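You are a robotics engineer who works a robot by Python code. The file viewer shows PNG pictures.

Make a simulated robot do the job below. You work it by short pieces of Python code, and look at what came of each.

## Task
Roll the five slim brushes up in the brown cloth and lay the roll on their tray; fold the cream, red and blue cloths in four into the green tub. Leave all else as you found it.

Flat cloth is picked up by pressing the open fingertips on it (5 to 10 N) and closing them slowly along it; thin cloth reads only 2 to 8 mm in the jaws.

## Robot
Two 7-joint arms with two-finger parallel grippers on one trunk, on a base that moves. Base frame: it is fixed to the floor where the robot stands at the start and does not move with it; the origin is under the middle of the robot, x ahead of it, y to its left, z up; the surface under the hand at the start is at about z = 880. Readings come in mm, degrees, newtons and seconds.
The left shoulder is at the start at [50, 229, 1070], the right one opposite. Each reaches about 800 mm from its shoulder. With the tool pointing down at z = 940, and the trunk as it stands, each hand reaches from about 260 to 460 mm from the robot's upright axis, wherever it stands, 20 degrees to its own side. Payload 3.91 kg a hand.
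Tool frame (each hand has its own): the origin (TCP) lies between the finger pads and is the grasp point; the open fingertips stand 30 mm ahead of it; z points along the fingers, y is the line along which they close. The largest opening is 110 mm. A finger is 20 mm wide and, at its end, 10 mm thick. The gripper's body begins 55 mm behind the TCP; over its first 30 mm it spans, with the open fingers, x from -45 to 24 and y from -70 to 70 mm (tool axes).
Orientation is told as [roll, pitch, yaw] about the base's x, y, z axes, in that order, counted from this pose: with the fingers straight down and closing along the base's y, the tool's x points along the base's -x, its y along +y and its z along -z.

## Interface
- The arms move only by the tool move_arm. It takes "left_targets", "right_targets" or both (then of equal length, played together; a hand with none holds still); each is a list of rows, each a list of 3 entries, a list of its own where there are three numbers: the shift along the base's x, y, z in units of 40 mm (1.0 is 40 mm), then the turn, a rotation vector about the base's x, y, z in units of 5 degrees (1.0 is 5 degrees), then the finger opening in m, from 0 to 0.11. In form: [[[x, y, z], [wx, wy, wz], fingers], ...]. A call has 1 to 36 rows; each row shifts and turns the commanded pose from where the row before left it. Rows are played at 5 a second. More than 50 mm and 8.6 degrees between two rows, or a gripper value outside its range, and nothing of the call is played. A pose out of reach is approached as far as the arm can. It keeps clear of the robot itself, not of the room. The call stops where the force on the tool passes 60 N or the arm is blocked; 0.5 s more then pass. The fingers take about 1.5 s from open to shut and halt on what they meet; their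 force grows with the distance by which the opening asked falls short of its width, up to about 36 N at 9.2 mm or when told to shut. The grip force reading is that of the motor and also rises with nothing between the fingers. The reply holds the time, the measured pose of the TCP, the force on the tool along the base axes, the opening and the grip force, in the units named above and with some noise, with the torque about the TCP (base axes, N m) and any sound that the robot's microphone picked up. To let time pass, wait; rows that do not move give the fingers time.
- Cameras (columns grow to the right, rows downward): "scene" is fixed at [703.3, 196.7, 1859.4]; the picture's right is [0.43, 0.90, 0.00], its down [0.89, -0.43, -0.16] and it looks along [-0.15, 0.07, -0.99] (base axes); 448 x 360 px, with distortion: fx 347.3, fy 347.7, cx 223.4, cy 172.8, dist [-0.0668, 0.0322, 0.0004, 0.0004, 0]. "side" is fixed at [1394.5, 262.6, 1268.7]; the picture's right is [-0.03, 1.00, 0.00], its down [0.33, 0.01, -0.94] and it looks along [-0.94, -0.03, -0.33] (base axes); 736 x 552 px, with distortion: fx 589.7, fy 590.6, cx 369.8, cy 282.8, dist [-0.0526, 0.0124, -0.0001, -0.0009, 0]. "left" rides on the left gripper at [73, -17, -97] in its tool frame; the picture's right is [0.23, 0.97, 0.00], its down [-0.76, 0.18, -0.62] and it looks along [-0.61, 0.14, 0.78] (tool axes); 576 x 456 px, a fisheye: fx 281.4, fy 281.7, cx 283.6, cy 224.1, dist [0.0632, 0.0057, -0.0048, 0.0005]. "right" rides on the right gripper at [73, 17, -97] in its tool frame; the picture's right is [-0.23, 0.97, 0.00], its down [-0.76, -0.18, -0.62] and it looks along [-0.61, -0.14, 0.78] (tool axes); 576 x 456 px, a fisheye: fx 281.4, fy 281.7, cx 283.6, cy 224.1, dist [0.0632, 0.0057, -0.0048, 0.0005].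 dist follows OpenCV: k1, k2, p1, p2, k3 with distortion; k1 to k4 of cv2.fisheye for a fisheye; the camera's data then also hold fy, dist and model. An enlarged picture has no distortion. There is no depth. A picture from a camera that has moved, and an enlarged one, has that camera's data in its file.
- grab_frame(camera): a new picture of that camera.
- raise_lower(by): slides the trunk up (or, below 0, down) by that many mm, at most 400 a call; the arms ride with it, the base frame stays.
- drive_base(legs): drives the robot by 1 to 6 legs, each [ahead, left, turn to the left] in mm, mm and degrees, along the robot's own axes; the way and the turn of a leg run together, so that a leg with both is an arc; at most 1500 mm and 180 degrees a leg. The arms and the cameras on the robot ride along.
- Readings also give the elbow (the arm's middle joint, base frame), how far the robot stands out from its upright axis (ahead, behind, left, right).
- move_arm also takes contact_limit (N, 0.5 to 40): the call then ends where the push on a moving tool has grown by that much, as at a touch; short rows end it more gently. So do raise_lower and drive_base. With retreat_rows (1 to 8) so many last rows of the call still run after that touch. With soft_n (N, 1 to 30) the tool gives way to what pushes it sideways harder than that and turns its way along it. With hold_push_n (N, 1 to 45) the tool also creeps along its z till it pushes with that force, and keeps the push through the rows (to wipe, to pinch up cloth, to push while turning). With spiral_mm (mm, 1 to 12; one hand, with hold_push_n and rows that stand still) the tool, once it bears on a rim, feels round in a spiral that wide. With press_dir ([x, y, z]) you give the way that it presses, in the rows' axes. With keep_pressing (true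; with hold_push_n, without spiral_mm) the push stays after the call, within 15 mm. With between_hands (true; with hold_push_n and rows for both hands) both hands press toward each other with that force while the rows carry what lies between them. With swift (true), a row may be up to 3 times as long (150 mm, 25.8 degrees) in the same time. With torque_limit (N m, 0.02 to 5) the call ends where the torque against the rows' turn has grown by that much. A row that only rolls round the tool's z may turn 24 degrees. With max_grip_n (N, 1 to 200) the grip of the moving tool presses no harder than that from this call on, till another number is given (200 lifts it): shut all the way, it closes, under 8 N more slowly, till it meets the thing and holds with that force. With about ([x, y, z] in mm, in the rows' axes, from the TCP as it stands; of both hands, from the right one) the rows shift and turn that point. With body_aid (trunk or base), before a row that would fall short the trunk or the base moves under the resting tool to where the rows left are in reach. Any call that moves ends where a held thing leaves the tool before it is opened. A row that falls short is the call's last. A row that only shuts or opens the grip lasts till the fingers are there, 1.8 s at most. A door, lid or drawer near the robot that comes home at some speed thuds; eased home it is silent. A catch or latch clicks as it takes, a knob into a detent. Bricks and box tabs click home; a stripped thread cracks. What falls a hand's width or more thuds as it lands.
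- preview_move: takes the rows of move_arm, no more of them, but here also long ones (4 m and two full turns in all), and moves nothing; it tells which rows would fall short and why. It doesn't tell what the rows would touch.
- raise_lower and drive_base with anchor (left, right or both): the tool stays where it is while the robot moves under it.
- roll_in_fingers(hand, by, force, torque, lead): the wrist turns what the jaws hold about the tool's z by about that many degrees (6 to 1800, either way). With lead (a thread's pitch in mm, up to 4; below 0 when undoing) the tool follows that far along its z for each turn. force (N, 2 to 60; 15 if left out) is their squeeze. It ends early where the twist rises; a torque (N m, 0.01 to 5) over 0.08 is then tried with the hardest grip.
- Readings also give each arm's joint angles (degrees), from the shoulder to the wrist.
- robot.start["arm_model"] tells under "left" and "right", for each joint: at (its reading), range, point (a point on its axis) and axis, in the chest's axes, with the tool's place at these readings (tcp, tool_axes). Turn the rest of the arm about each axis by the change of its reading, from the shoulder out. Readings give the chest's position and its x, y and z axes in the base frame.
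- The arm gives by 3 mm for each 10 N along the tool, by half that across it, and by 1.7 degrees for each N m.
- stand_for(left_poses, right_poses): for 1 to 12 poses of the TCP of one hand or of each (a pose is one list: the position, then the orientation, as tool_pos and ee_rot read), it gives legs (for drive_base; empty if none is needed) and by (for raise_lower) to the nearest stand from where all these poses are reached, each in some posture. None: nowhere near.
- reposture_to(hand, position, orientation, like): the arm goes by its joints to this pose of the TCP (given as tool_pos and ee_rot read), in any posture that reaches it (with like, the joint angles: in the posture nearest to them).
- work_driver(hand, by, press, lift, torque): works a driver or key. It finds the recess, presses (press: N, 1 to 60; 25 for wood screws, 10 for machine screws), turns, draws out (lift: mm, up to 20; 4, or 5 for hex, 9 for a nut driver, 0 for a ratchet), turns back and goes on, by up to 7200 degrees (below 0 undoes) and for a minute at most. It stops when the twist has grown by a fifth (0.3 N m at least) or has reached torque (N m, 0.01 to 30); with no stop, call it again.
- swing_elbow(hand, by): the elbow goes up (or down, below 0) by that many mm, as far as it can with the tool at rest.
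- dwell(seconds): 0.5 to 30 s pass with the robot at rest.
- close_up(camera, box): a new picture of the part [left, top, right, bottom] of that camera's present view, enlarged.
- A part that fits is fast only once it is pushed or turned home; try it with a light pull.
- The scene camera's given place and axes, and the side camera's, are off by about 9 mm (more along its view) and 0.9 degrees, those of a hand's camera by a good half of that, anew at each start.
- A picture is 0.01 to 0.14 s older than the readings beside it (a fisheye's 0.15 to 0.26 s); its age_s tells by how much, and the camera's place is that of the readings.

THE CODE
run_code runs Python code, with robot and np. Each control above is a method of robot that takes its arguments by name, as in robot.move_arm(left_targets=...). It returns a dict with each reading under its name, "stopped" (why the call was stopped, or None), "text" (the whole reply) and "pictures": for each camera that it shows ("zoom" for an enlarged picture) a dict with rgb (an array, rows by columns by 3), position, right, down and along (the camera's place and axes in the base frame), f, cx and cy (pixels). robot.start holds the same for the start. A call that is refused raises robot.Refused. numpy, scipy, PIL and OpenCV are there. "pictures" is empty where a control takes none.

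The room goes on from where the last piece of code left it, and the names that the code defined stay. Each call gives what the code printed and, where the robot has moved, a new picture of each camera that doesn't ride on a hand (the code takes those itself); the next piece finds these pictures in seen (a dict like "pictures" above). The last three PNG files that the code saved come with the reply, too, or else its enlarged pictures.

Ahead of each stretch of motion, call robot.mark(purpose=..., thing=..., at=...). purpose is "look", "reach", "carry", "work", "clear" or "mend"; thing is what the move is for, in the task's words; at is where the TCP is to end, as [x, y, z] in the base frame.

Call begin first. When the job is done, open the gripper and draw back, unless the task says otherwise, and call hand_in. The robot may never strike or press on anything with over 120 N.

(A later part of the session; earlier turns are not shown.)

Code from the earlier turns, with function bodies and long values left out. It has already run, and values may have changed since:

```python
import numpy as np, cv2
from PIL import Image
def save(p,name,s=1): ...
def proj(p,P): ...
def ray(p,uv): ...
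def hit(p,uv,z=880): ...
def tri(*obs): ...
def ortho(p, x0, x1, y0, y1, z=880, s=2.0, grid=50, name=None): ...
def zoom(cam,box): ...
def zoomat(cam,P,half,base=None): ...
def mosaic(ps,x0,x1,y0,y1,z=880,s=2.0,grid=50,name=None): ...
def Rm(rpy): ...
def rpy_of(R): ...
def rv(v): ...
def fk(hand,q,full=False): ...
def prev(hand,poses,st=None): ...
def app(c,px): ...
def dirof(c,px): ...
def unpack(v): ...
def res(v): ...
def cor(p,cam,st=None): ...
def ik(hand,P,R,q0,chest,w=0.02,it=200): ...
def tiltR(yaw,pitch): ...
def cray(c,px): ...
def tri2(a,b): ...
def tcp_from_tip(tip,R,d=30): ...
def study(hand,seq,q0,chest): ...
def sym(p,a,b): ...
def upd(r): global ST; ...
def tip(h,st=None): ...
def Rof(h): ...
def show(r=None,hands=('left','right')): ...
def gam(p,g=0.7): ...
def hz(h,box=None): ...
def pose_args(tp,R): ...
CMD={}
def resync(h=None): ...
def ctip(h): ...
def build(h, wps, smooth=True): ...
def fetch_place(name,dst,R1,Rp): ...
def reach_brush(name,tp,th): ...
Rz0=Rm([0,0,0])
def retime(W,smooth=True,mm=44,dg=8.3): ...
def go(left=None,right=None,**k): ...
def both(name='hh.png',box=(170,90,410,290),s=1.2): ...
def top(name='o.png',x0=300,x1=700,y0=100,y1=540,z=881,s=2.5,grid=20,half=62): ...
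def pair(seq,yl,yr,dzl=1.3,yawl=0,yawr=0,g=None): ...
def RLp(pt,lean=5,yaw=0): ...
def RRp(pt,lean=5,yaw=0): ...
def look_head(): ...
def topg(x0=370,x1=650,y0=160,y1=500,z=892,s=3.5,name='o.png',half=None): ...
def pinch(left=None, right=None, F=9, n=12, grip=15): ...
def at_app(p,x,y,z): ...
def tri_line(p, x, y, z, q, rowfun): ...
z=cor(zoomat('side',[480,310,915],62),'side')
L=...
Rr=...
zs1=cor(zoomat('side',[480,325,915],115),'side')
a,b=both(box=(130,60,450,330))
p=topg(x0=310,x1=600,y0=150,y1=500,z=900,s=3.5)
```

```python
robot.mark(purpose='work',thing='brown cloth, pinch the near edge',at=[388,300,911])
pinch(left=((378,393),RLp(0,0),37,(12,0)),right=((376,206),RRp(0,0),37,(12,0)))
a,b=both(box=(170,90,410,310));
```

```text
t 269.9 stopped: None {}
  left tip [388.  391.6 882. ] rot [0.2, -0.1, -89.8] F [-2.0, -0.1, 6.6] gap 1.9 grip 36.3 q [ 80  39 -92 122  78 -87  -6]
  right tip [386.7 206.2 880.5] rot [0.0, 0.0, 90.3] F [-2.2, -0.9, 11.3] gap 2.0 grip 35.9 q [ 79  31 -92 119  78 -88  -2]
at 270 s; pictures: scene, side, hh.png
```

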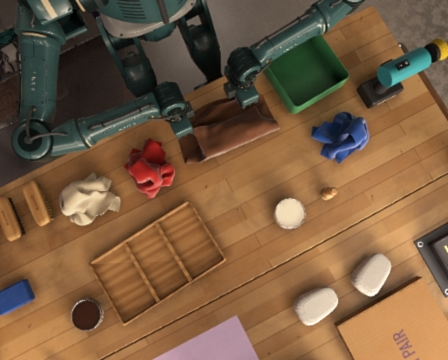

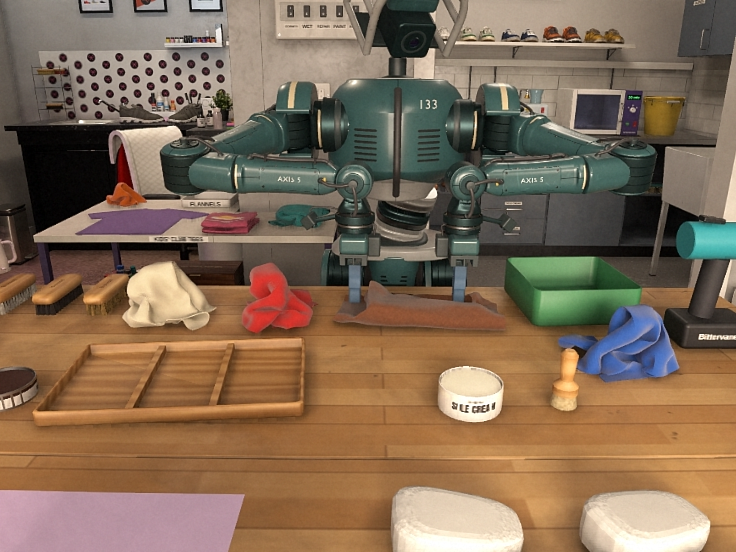

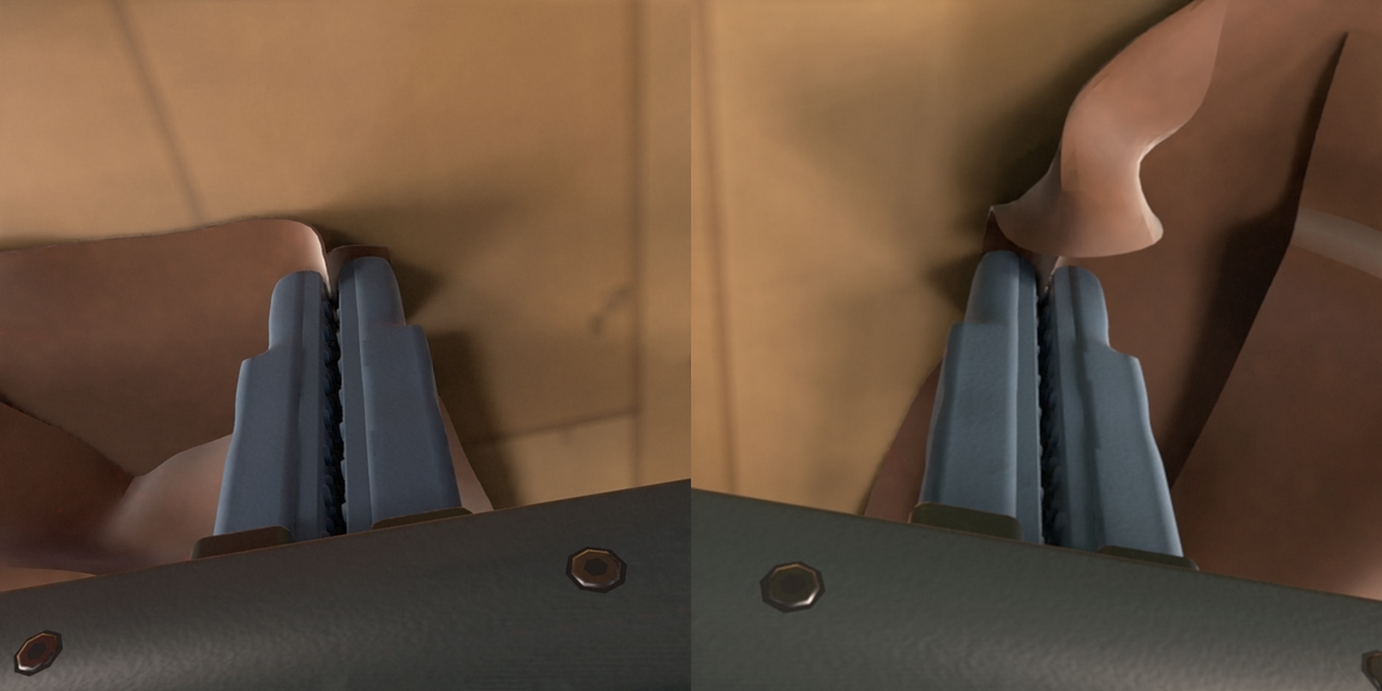

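```python
resync(); CMD['left'][2]=0; CMD['right'][2]=0
robot.mark(purpose='work',thing='roll the brushes up in the brown cloth',at=[520,300,960])
L=[([388,393,905],RLp(0,0),0,3),([415,394,940],RLp(6,0),0,5),([465,394,958],RLp(16,0),0,6)]
Rr=[([386,205,904],RRp(0,0),0,3),([413,205,940],RRp(6,0),0,5),([463,205,958],RRp(16,0),0,6)]
go(left=L,right=Rr,check=True)
zs1=cor(zoomat('side',[480,315,925],115),'side'); save(zs1,'z1.png',1.5)
a,b=both(box=(130,60,450,330));
p=topg(x0=350,x1=600,y0=150,y1=500,z=900,s=3.5)
```

```text
t 273.5 stopped: None {}
  left tip [466.3 394.  954.9] rot [-16.0, 0.0, -90.3] F [-1.2, -0.6, 0.3] gap 1.9 grip 36.0 q [  86   30  -84   92  101 -101  -27]
  right tip [464.3 204.5 953.9] rot [15.8, 0.1, 89.8] F [-0.4, 0.9, -0.5] gap 1.9 grip 35.9 q [  85   24  -83   89  100 -101  -23]
at 274 s; pictures: scene, side, z1.png, hh.png, o.png
```

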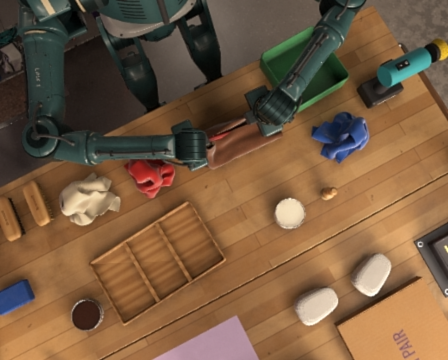

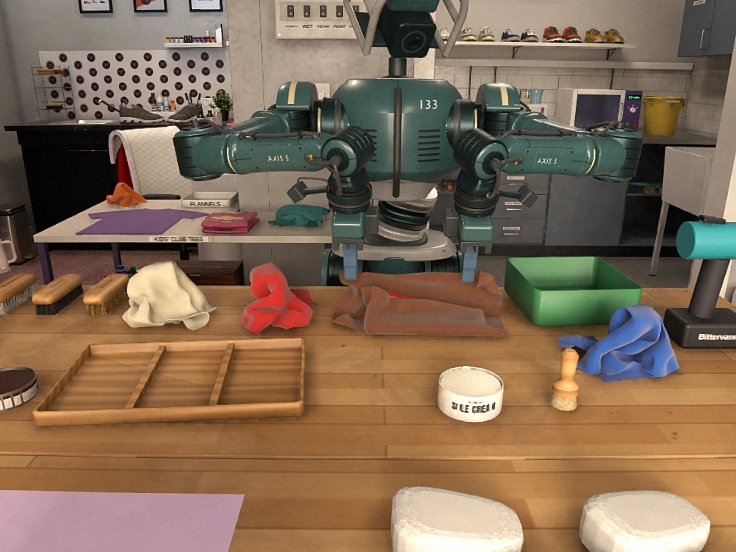

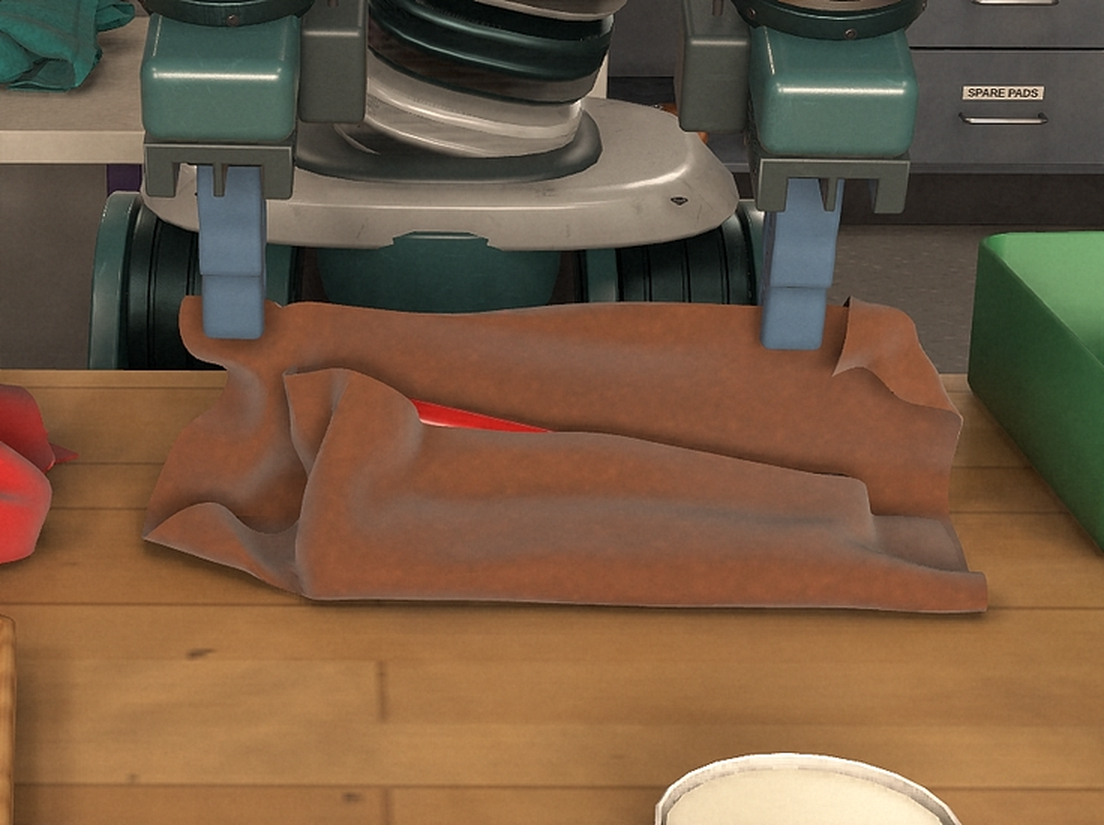

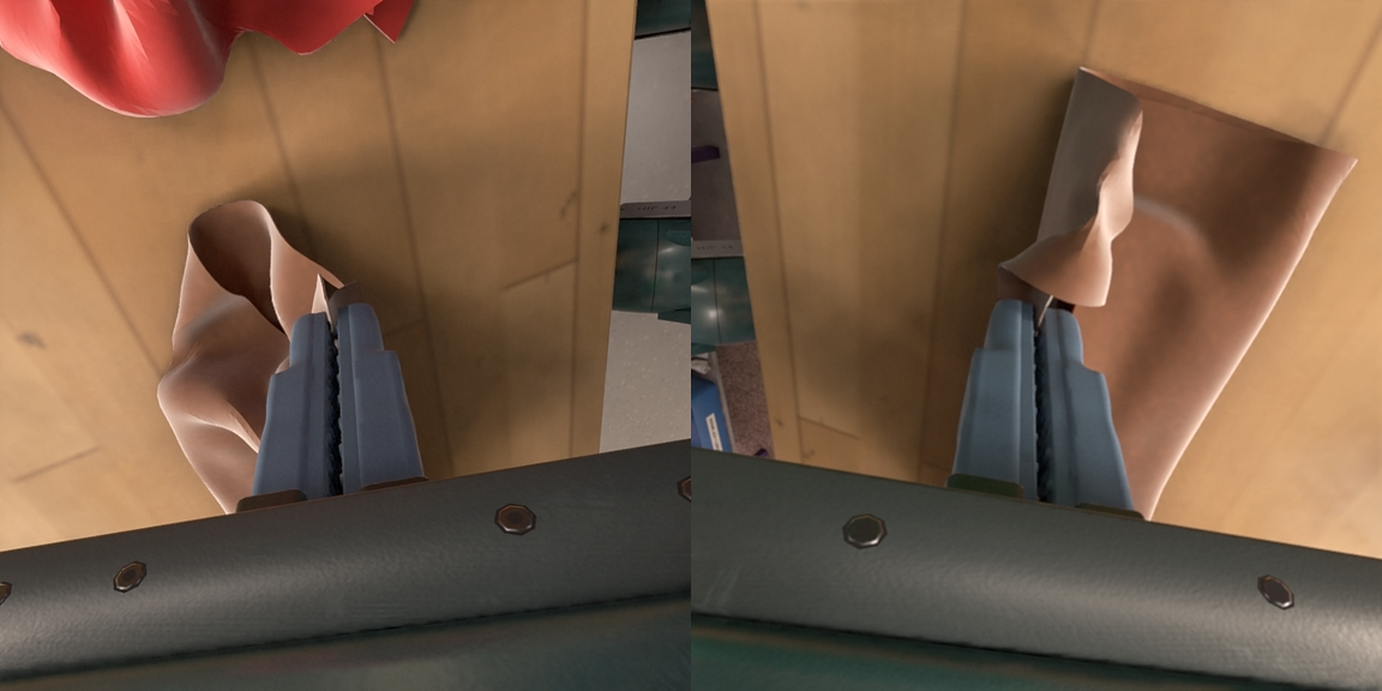

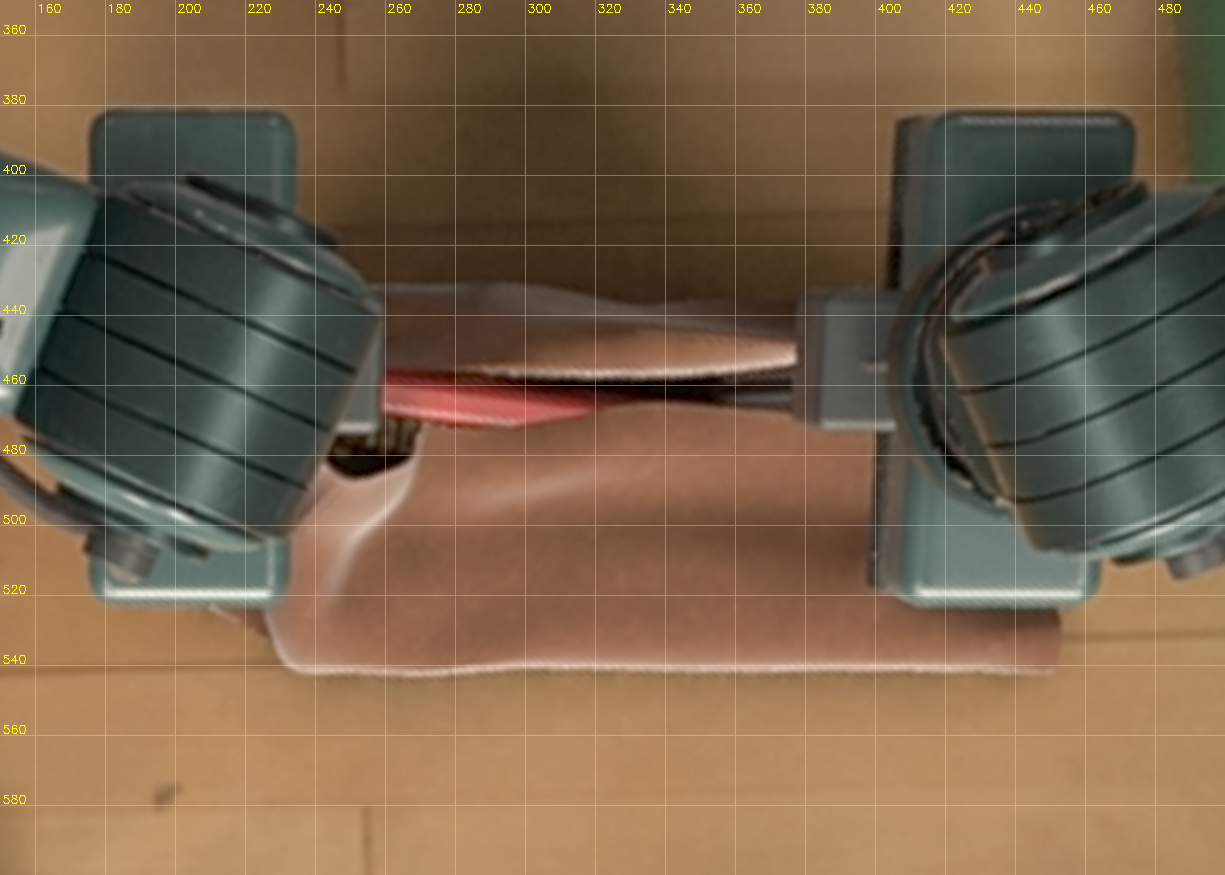

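```python
print(tip('left'),tip('right'),CMD)
topg(380,640,130,490,905,3)
save(cor(zoomat('side',[500,310,920],170),'side'),'z1.png',1.5)
both()
```

```text
[466.3 394.  954.9] [464.3 204.5 953.9] {'left': [array([473.3, 394. , 986.8]), array([[-0. ,  1. , -0.3],
       [ 1. ,  0. ,  0. ],
       [ 0. , -0.3, -1. ]]), 0.0], 'right': [array([471.3, 205. , 986.8]), array([[-0. , -1. , -0.3],
       [-1. ,  0. , -0. ],
       [ 0. ,  0.3, -1. ]]), 0.0]}
at 274 s; pictures: o.png, z1.png, hh.png
```

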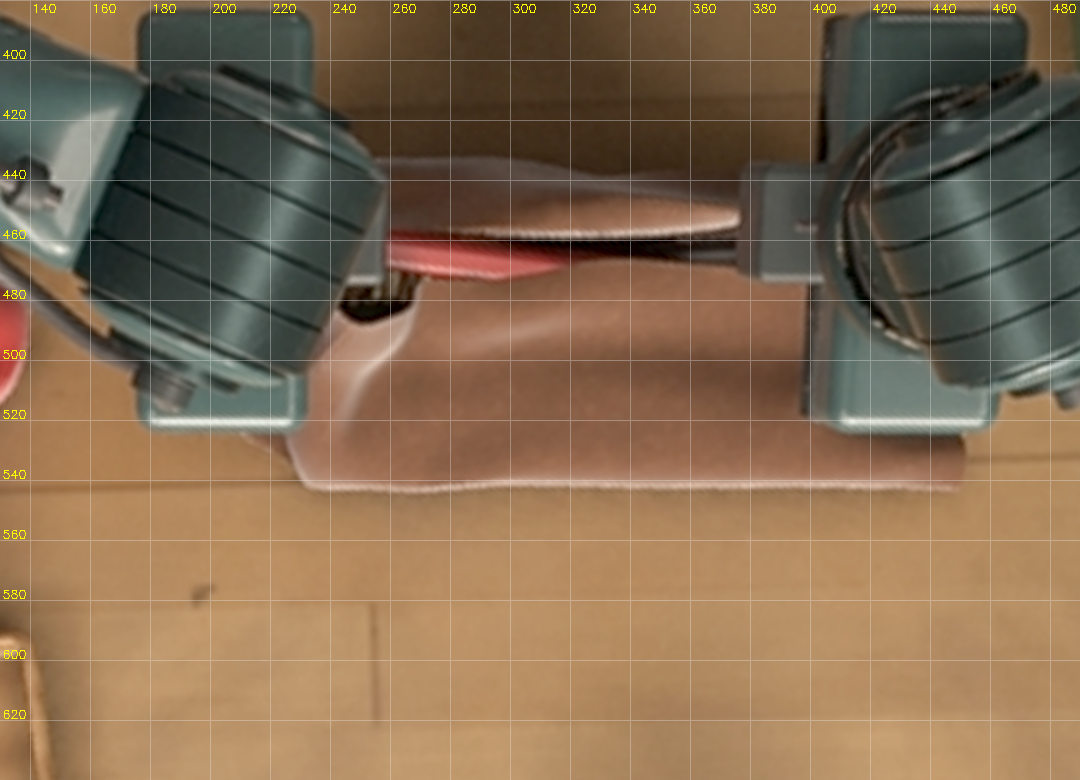

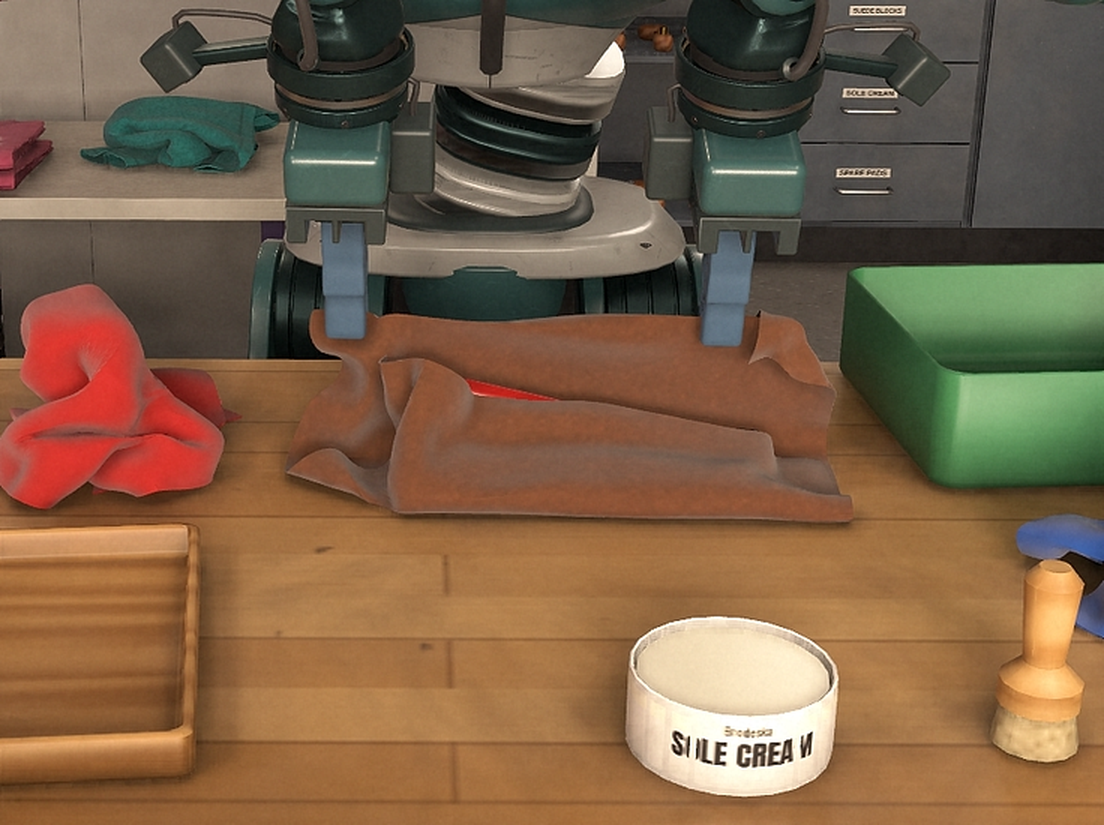

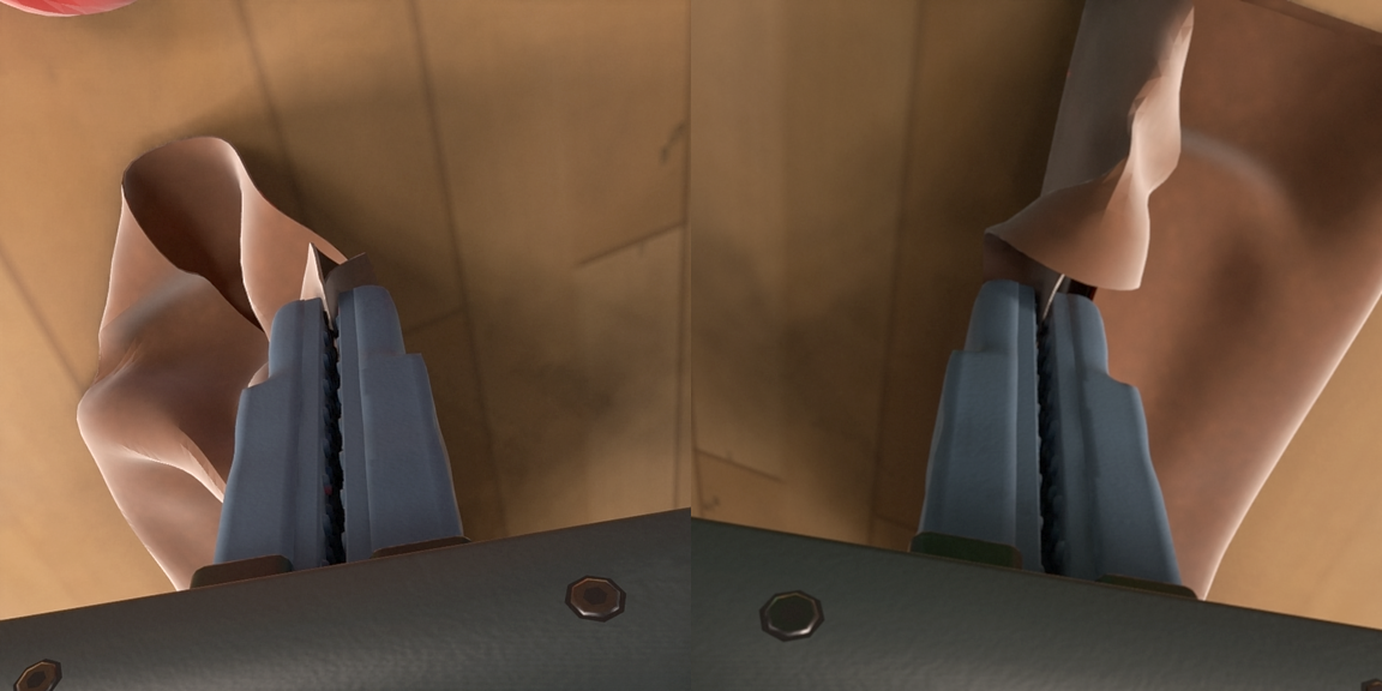

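```python
robot.mark(purpose="work", thing="brown cloth: lift the near edge so the brushes settle into the fold", at=[455,300,1012])
r=go(left=[((450,394,981),RLp(10,0),None,6)], right=[((449,204.5,980),RRp(10,0),None,6)])
topg(380,640,130,490,905,3)
save(cor(zoomat('side',[500,310,920],170),'side'),'z1.png',1.5)
both()
```

```text
t 275.9 stopped: None {}
  left tip [452.  394.9 977.6] rot [-10.2, -0.1, -90.1] F [-0.7, -0.7, 0.2] gap 1.9 grip 35.7 q [ 90  34 -84 101 100 -99 -22]
  right tip [450.4 203.7 975.8] rot [10.1, 0.3, 89.6] F [0.2, 0.8, -0.5] gap 2.0 grip 36.0 q [  88   27  -83   98   99 -100  -17]
at 276 s; pictures: scene, side, o.png, z1.png, hh.png
```

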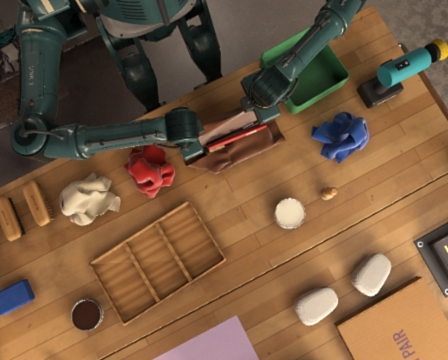

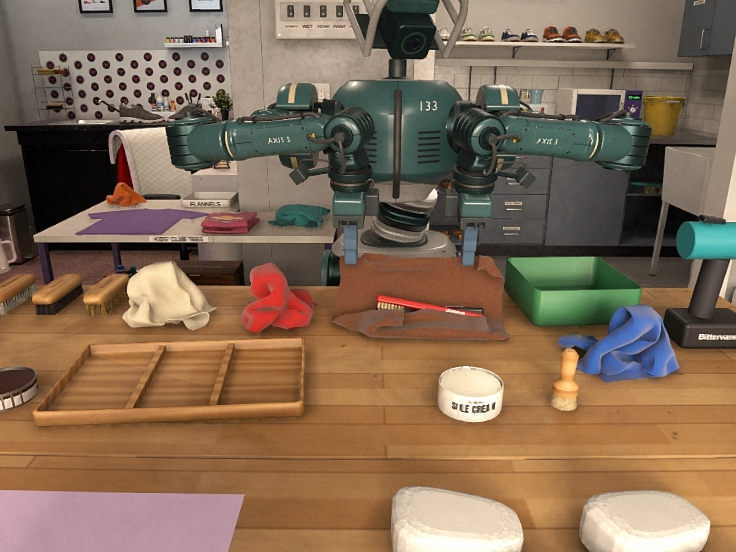

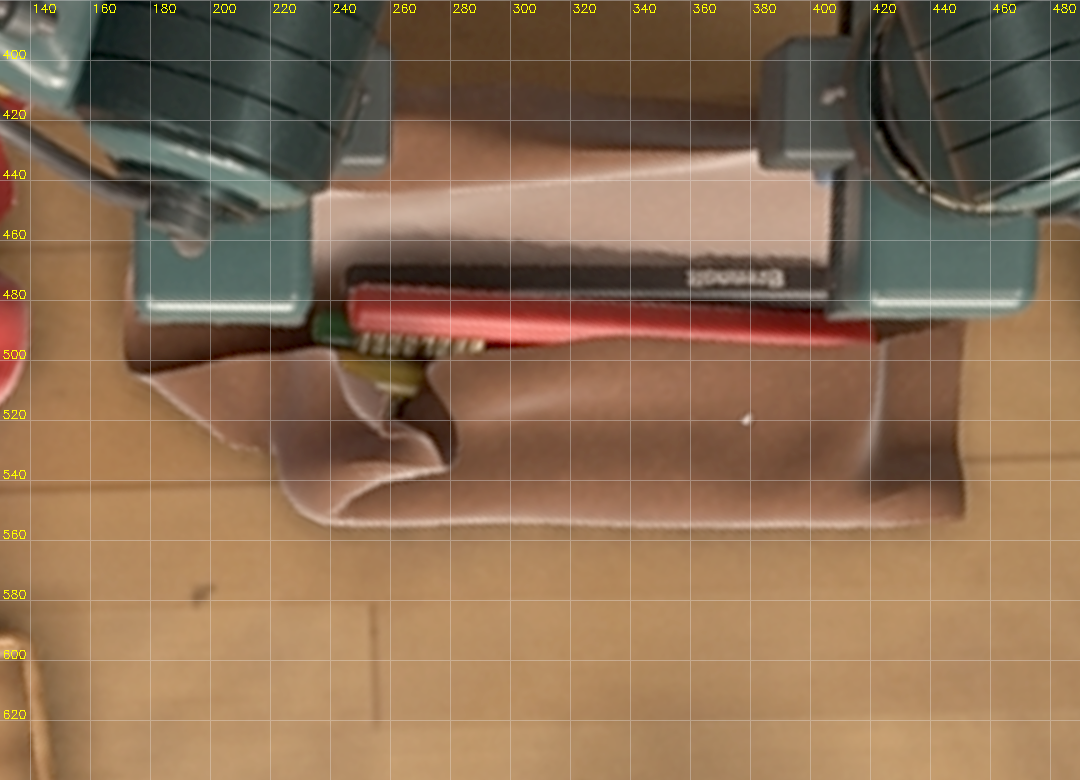

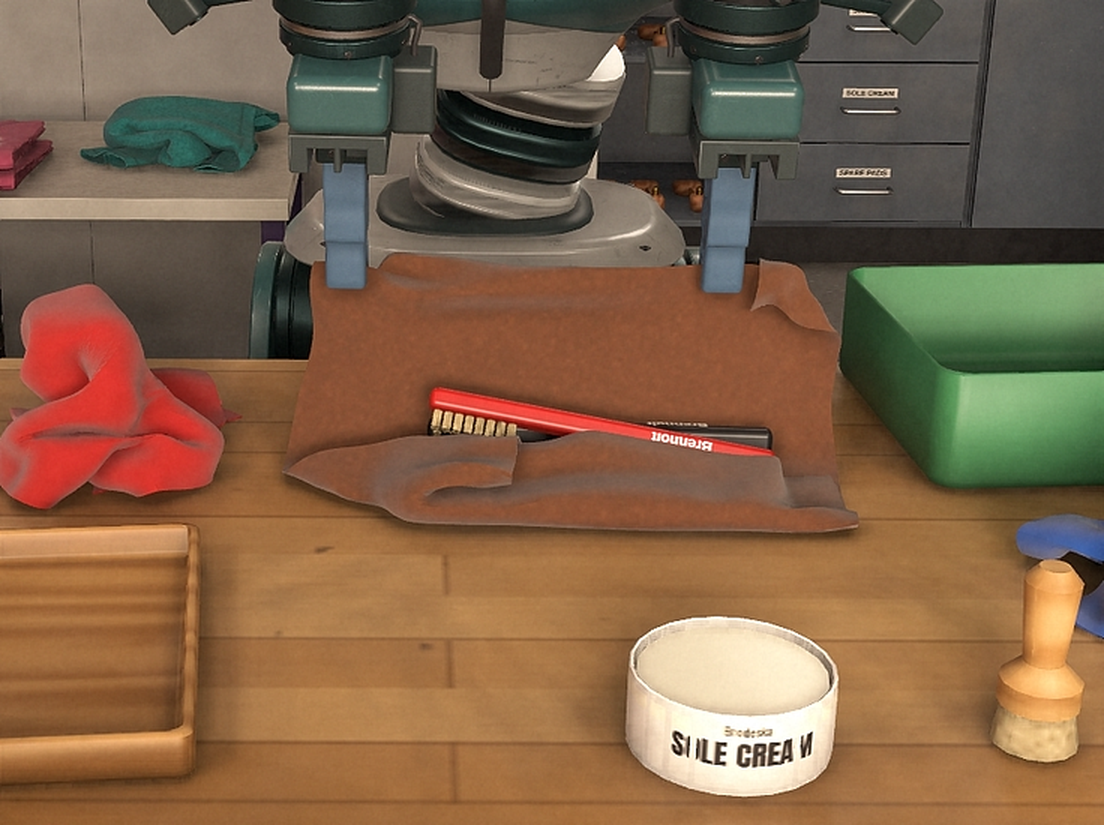

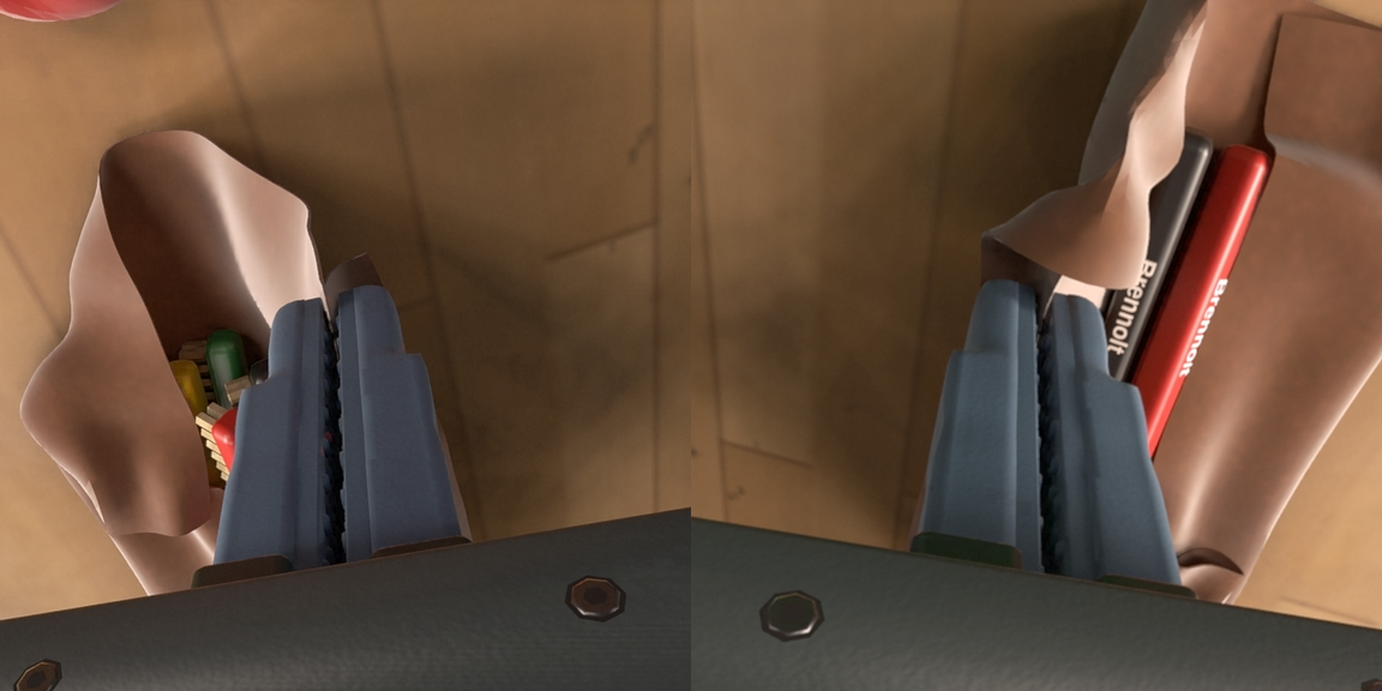

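```python
robot.mark(purpose="work", thing="brown cloth: wrap the tail over the brushes", at=[540,300,965])
r=go(left=[((476,394,978),RLp(15,0),None,3),((505,394,968),RLp(20,0),None,4),((526,394,950),RLp(24,0),None,4)],
     right=[((474,204.5,977),RRp(15,0),None,3),((502,204.5,968),RRp(20,0),None,4),((520,204.5,953),RRp(24,0),None,4)])
topg(400,660,130,490,905,3)
save(cor(zoomat('side',[520,310,920],170),'side'),'z1.png',1.5)
both()
```

```text
t 279.0 stopped: None {}
  left tip [527.2 394.6 946.7] rot [-23.8, 0.2, -90.3] F [-1.0, 0.2, 0.5] gap 1.9 grip 36.1 q [  86   19  -86   63  102 -108  -43]
  right tip [520.8 204.6 948.4] rot [23.8, 0.3, 89.7] F [-0.4, 0.1, -0.3] gap 1.9 grip 35.8 q [  85   14  -84   62  102 -108  -39]
at 280 s; pictures: scene, side, o.png, z1.png, hh.png
```

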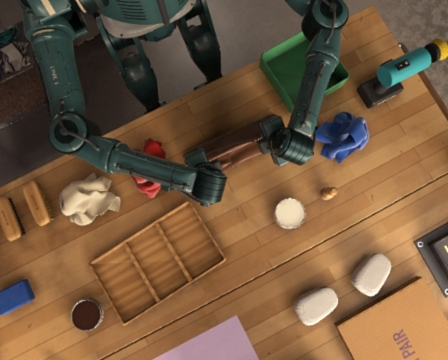

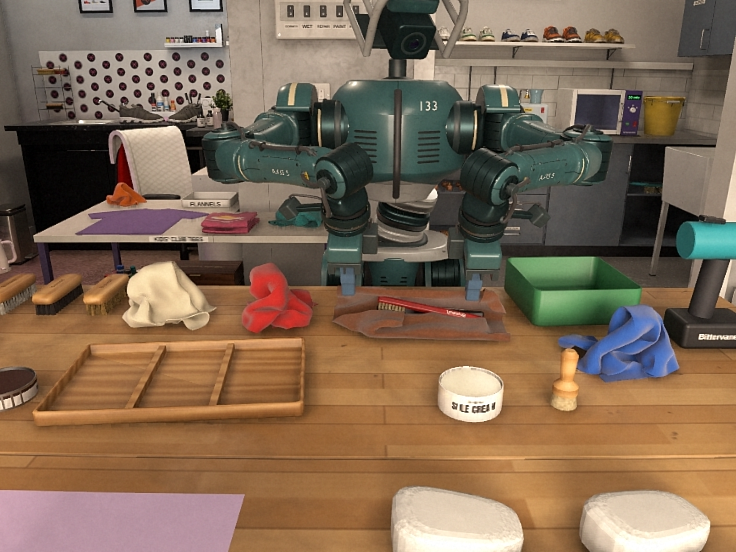

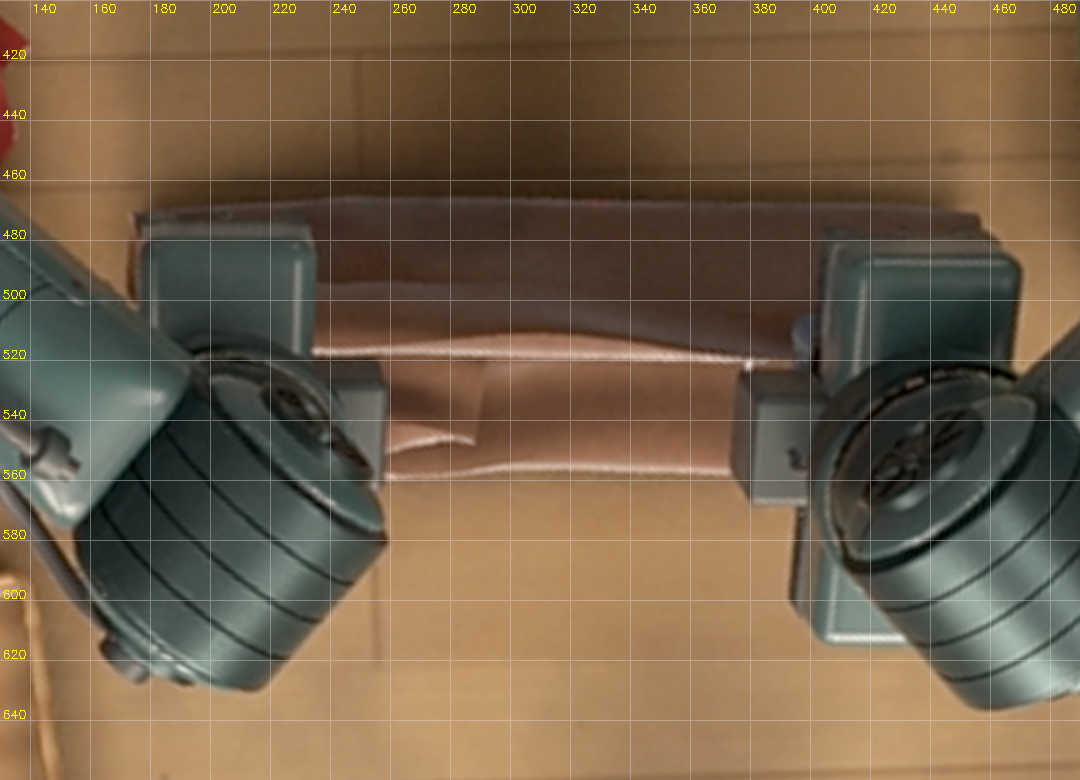

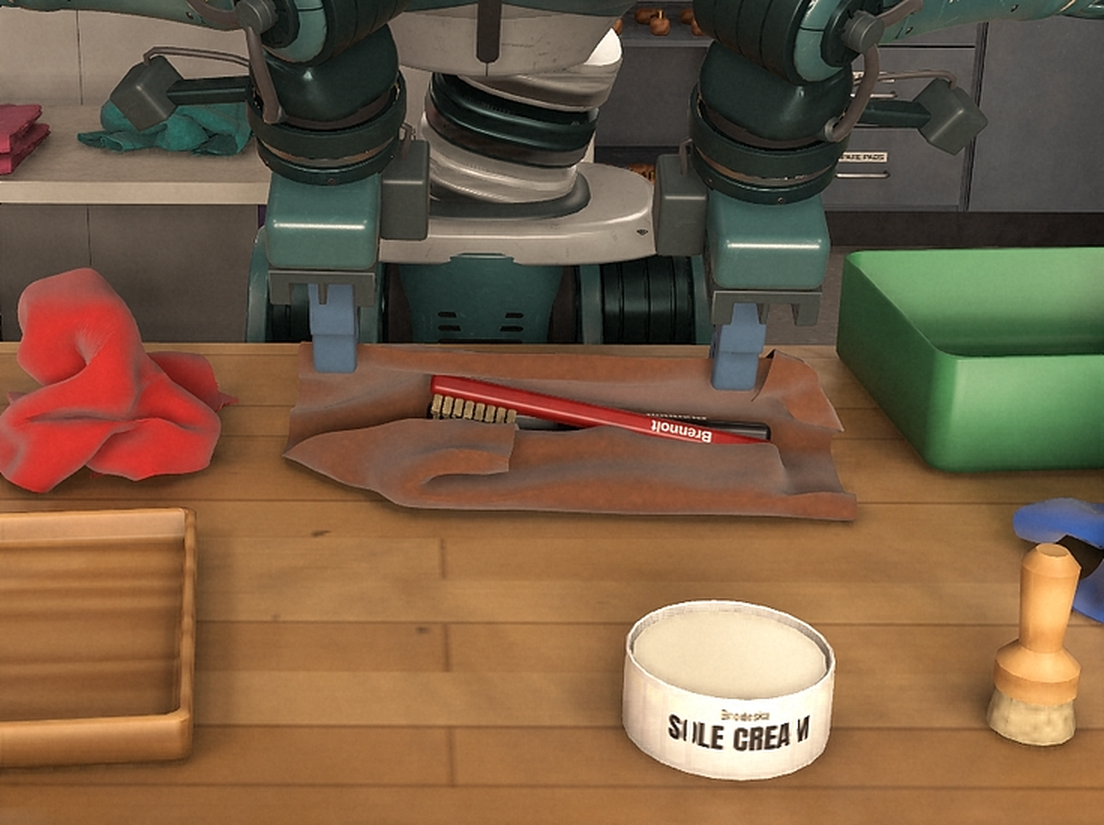

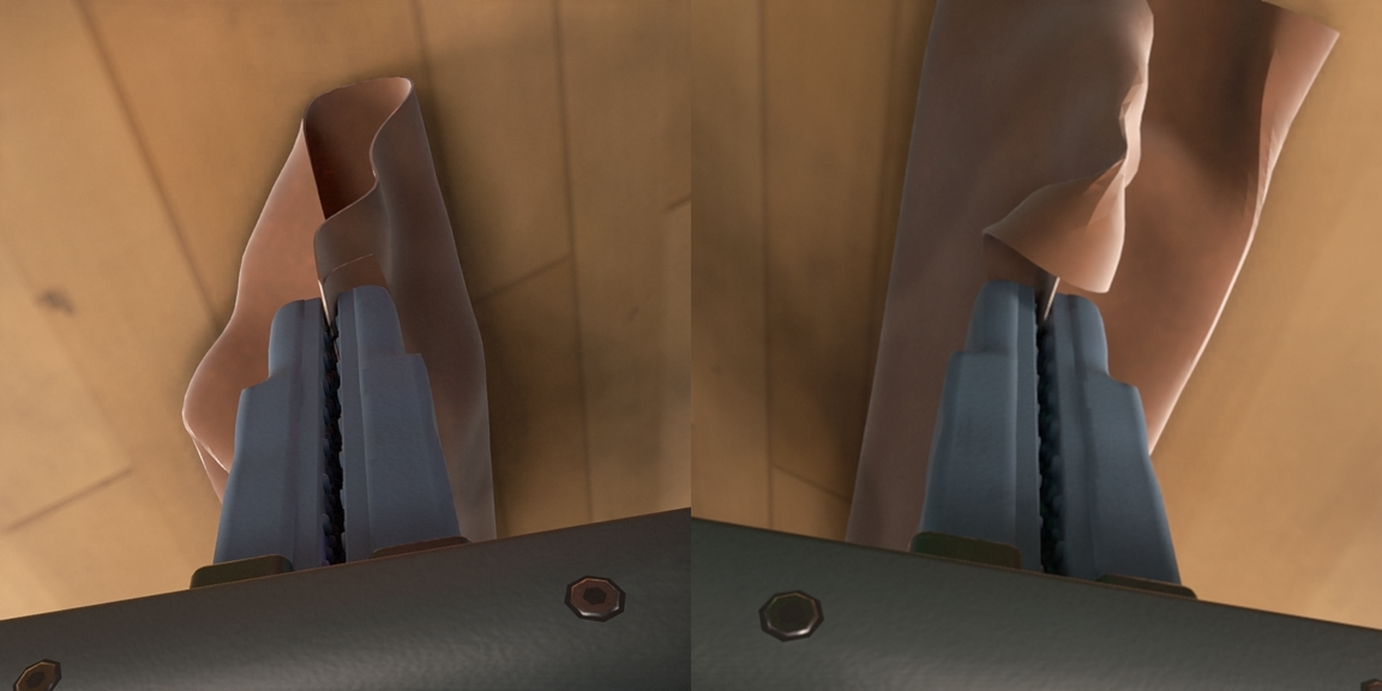

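```python
robot.mark(purpose="work", thing="brown cloth: lay the tail down on the far side", at=[563,300,948])
r=go(left=[((542,394,937),RLp(24,0),None,3),((553,394,918),RLp(24,0),None,3)],
     right=[((539,205,940),RRp(24,0),None,3),((551,206,921),RRp(24,0),None,3)])
topg(400,660,130,490,905,3)
save(cor(zoomat('side',[520,310,920],170),'side'),'z1.png',1.5)
both()
```

```text
t 281.2 stopped: None {}
  left tip [554.  394.8 914.9] rot [-23.7, 0.2, -90.3] F [-1.3, 0.4, 0.4] gap 1.9 grip 35.7 q [  84   13  -88   50   99 -106  -51]
  right tip [552.3 205.1 916.4] rot [23.8, 0.3, 89.7] F [0.0, 0.3, -0.2] gap 1.9 grip 36.0 q [  83    7  -86   46   98 -106  -48]
at 282 s; pictures: scene, side, o.png, z1.png, hh.png
```

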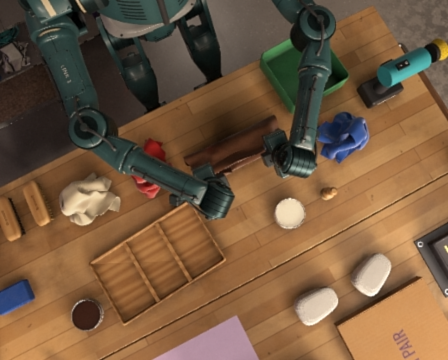

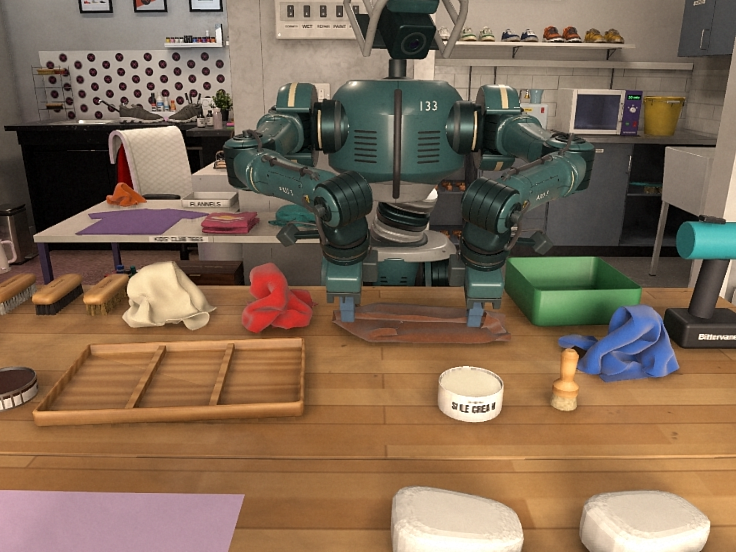

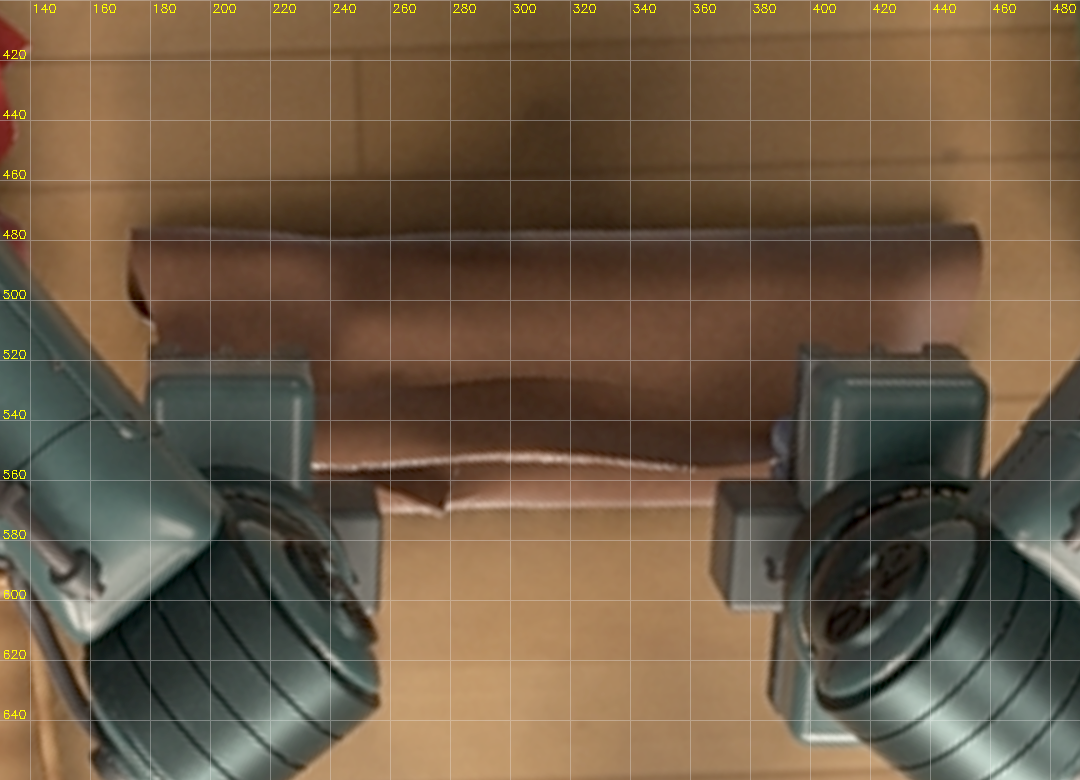

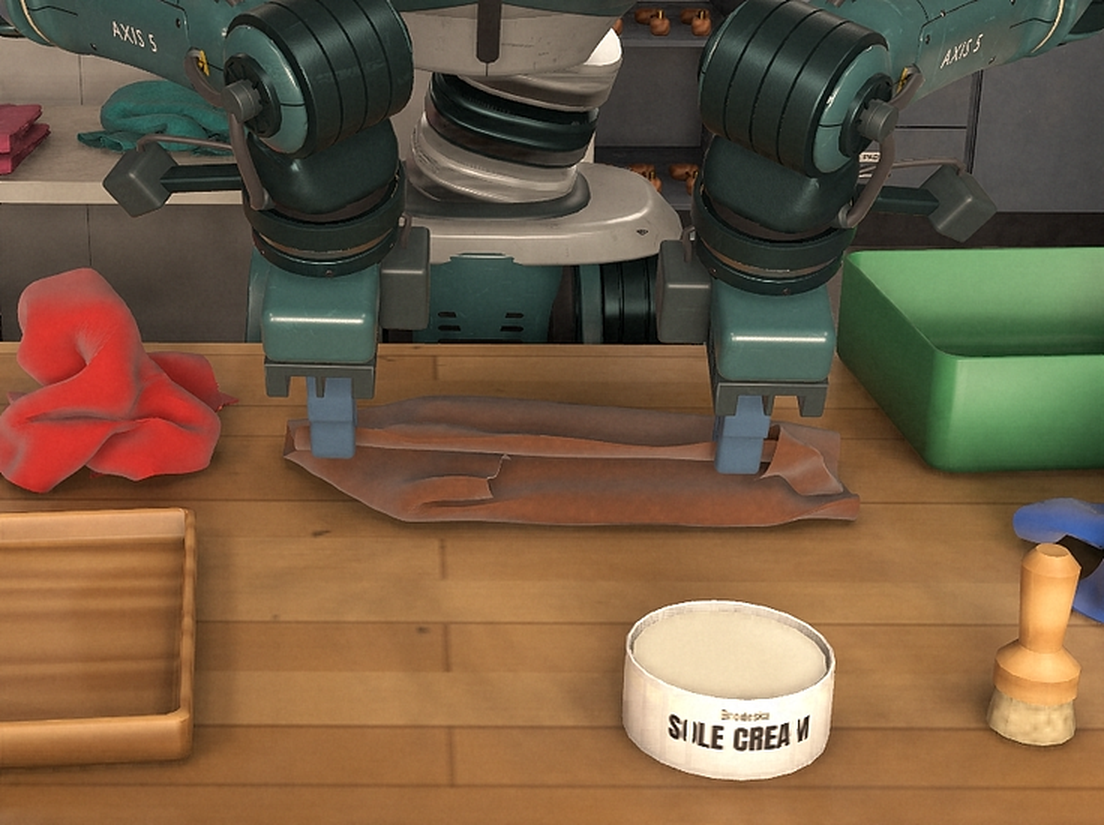

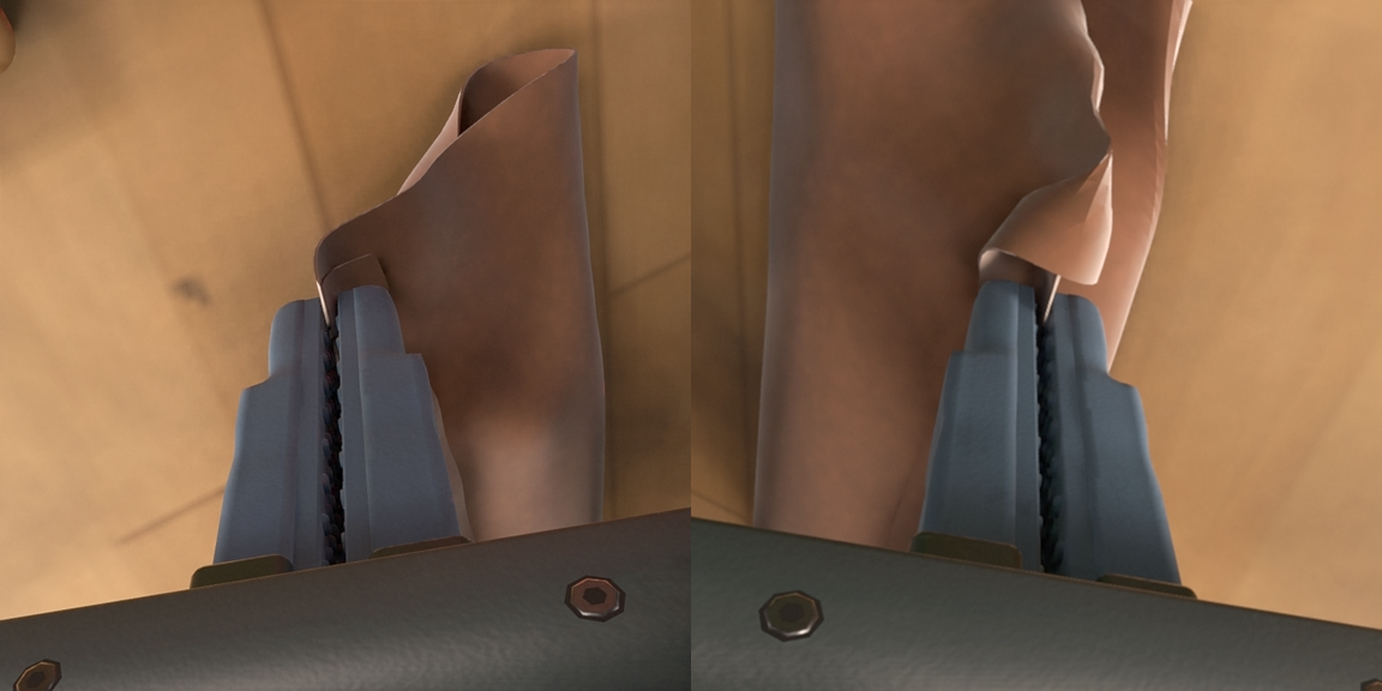

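```python
robot.mark(purpose="clear", thing="brown cloth: let go of the tail and stroke its hem forward", at=[600,300,965])
r=go(left=[((557,394,904),RLp(24,0),None,3),((564,394,903),RLp(22,0),14,3),((574,394,902),RLp(17,0),32,3),((600,394,903),RLp(8,0),34,5),((608,394,935),RLp(0,0),34,4)],
     right=[((557,206,904),RRp(24,0),None,3),((564,206,902),RRp(22,0),14,3),((574,206,900),RRp(17,0),32,3),((600,206,900),RRp(8,0),34,5),((608,208,940),RRp(0,0),34,4)])
topg(400,660,130,490,905,3)
save(cor(zoomat('side',[520,310,920],170),'side'),'z1.png',1.5)
both()
```

```text
t 286.0 stopped: None {}
  left tip [609.1 394.7 931.4] rot [0.0, 0.3, -90.3] F [-0.5, 0.3, 0.3] gap 31.8 grip 0.1 q [ 88  20 -89  66  87 -90 -44]
  right tip [609.2 206.6 935.3] rot [-0.2, 0.0, 89.6] F [0.2, -0.3, -0.5] gap 34.7 grip 0.1 q [ 88  14 -90  62  88 -89 -41]
at 286 s; pictures: scene, side, o.png, z1.png, hh.png
```

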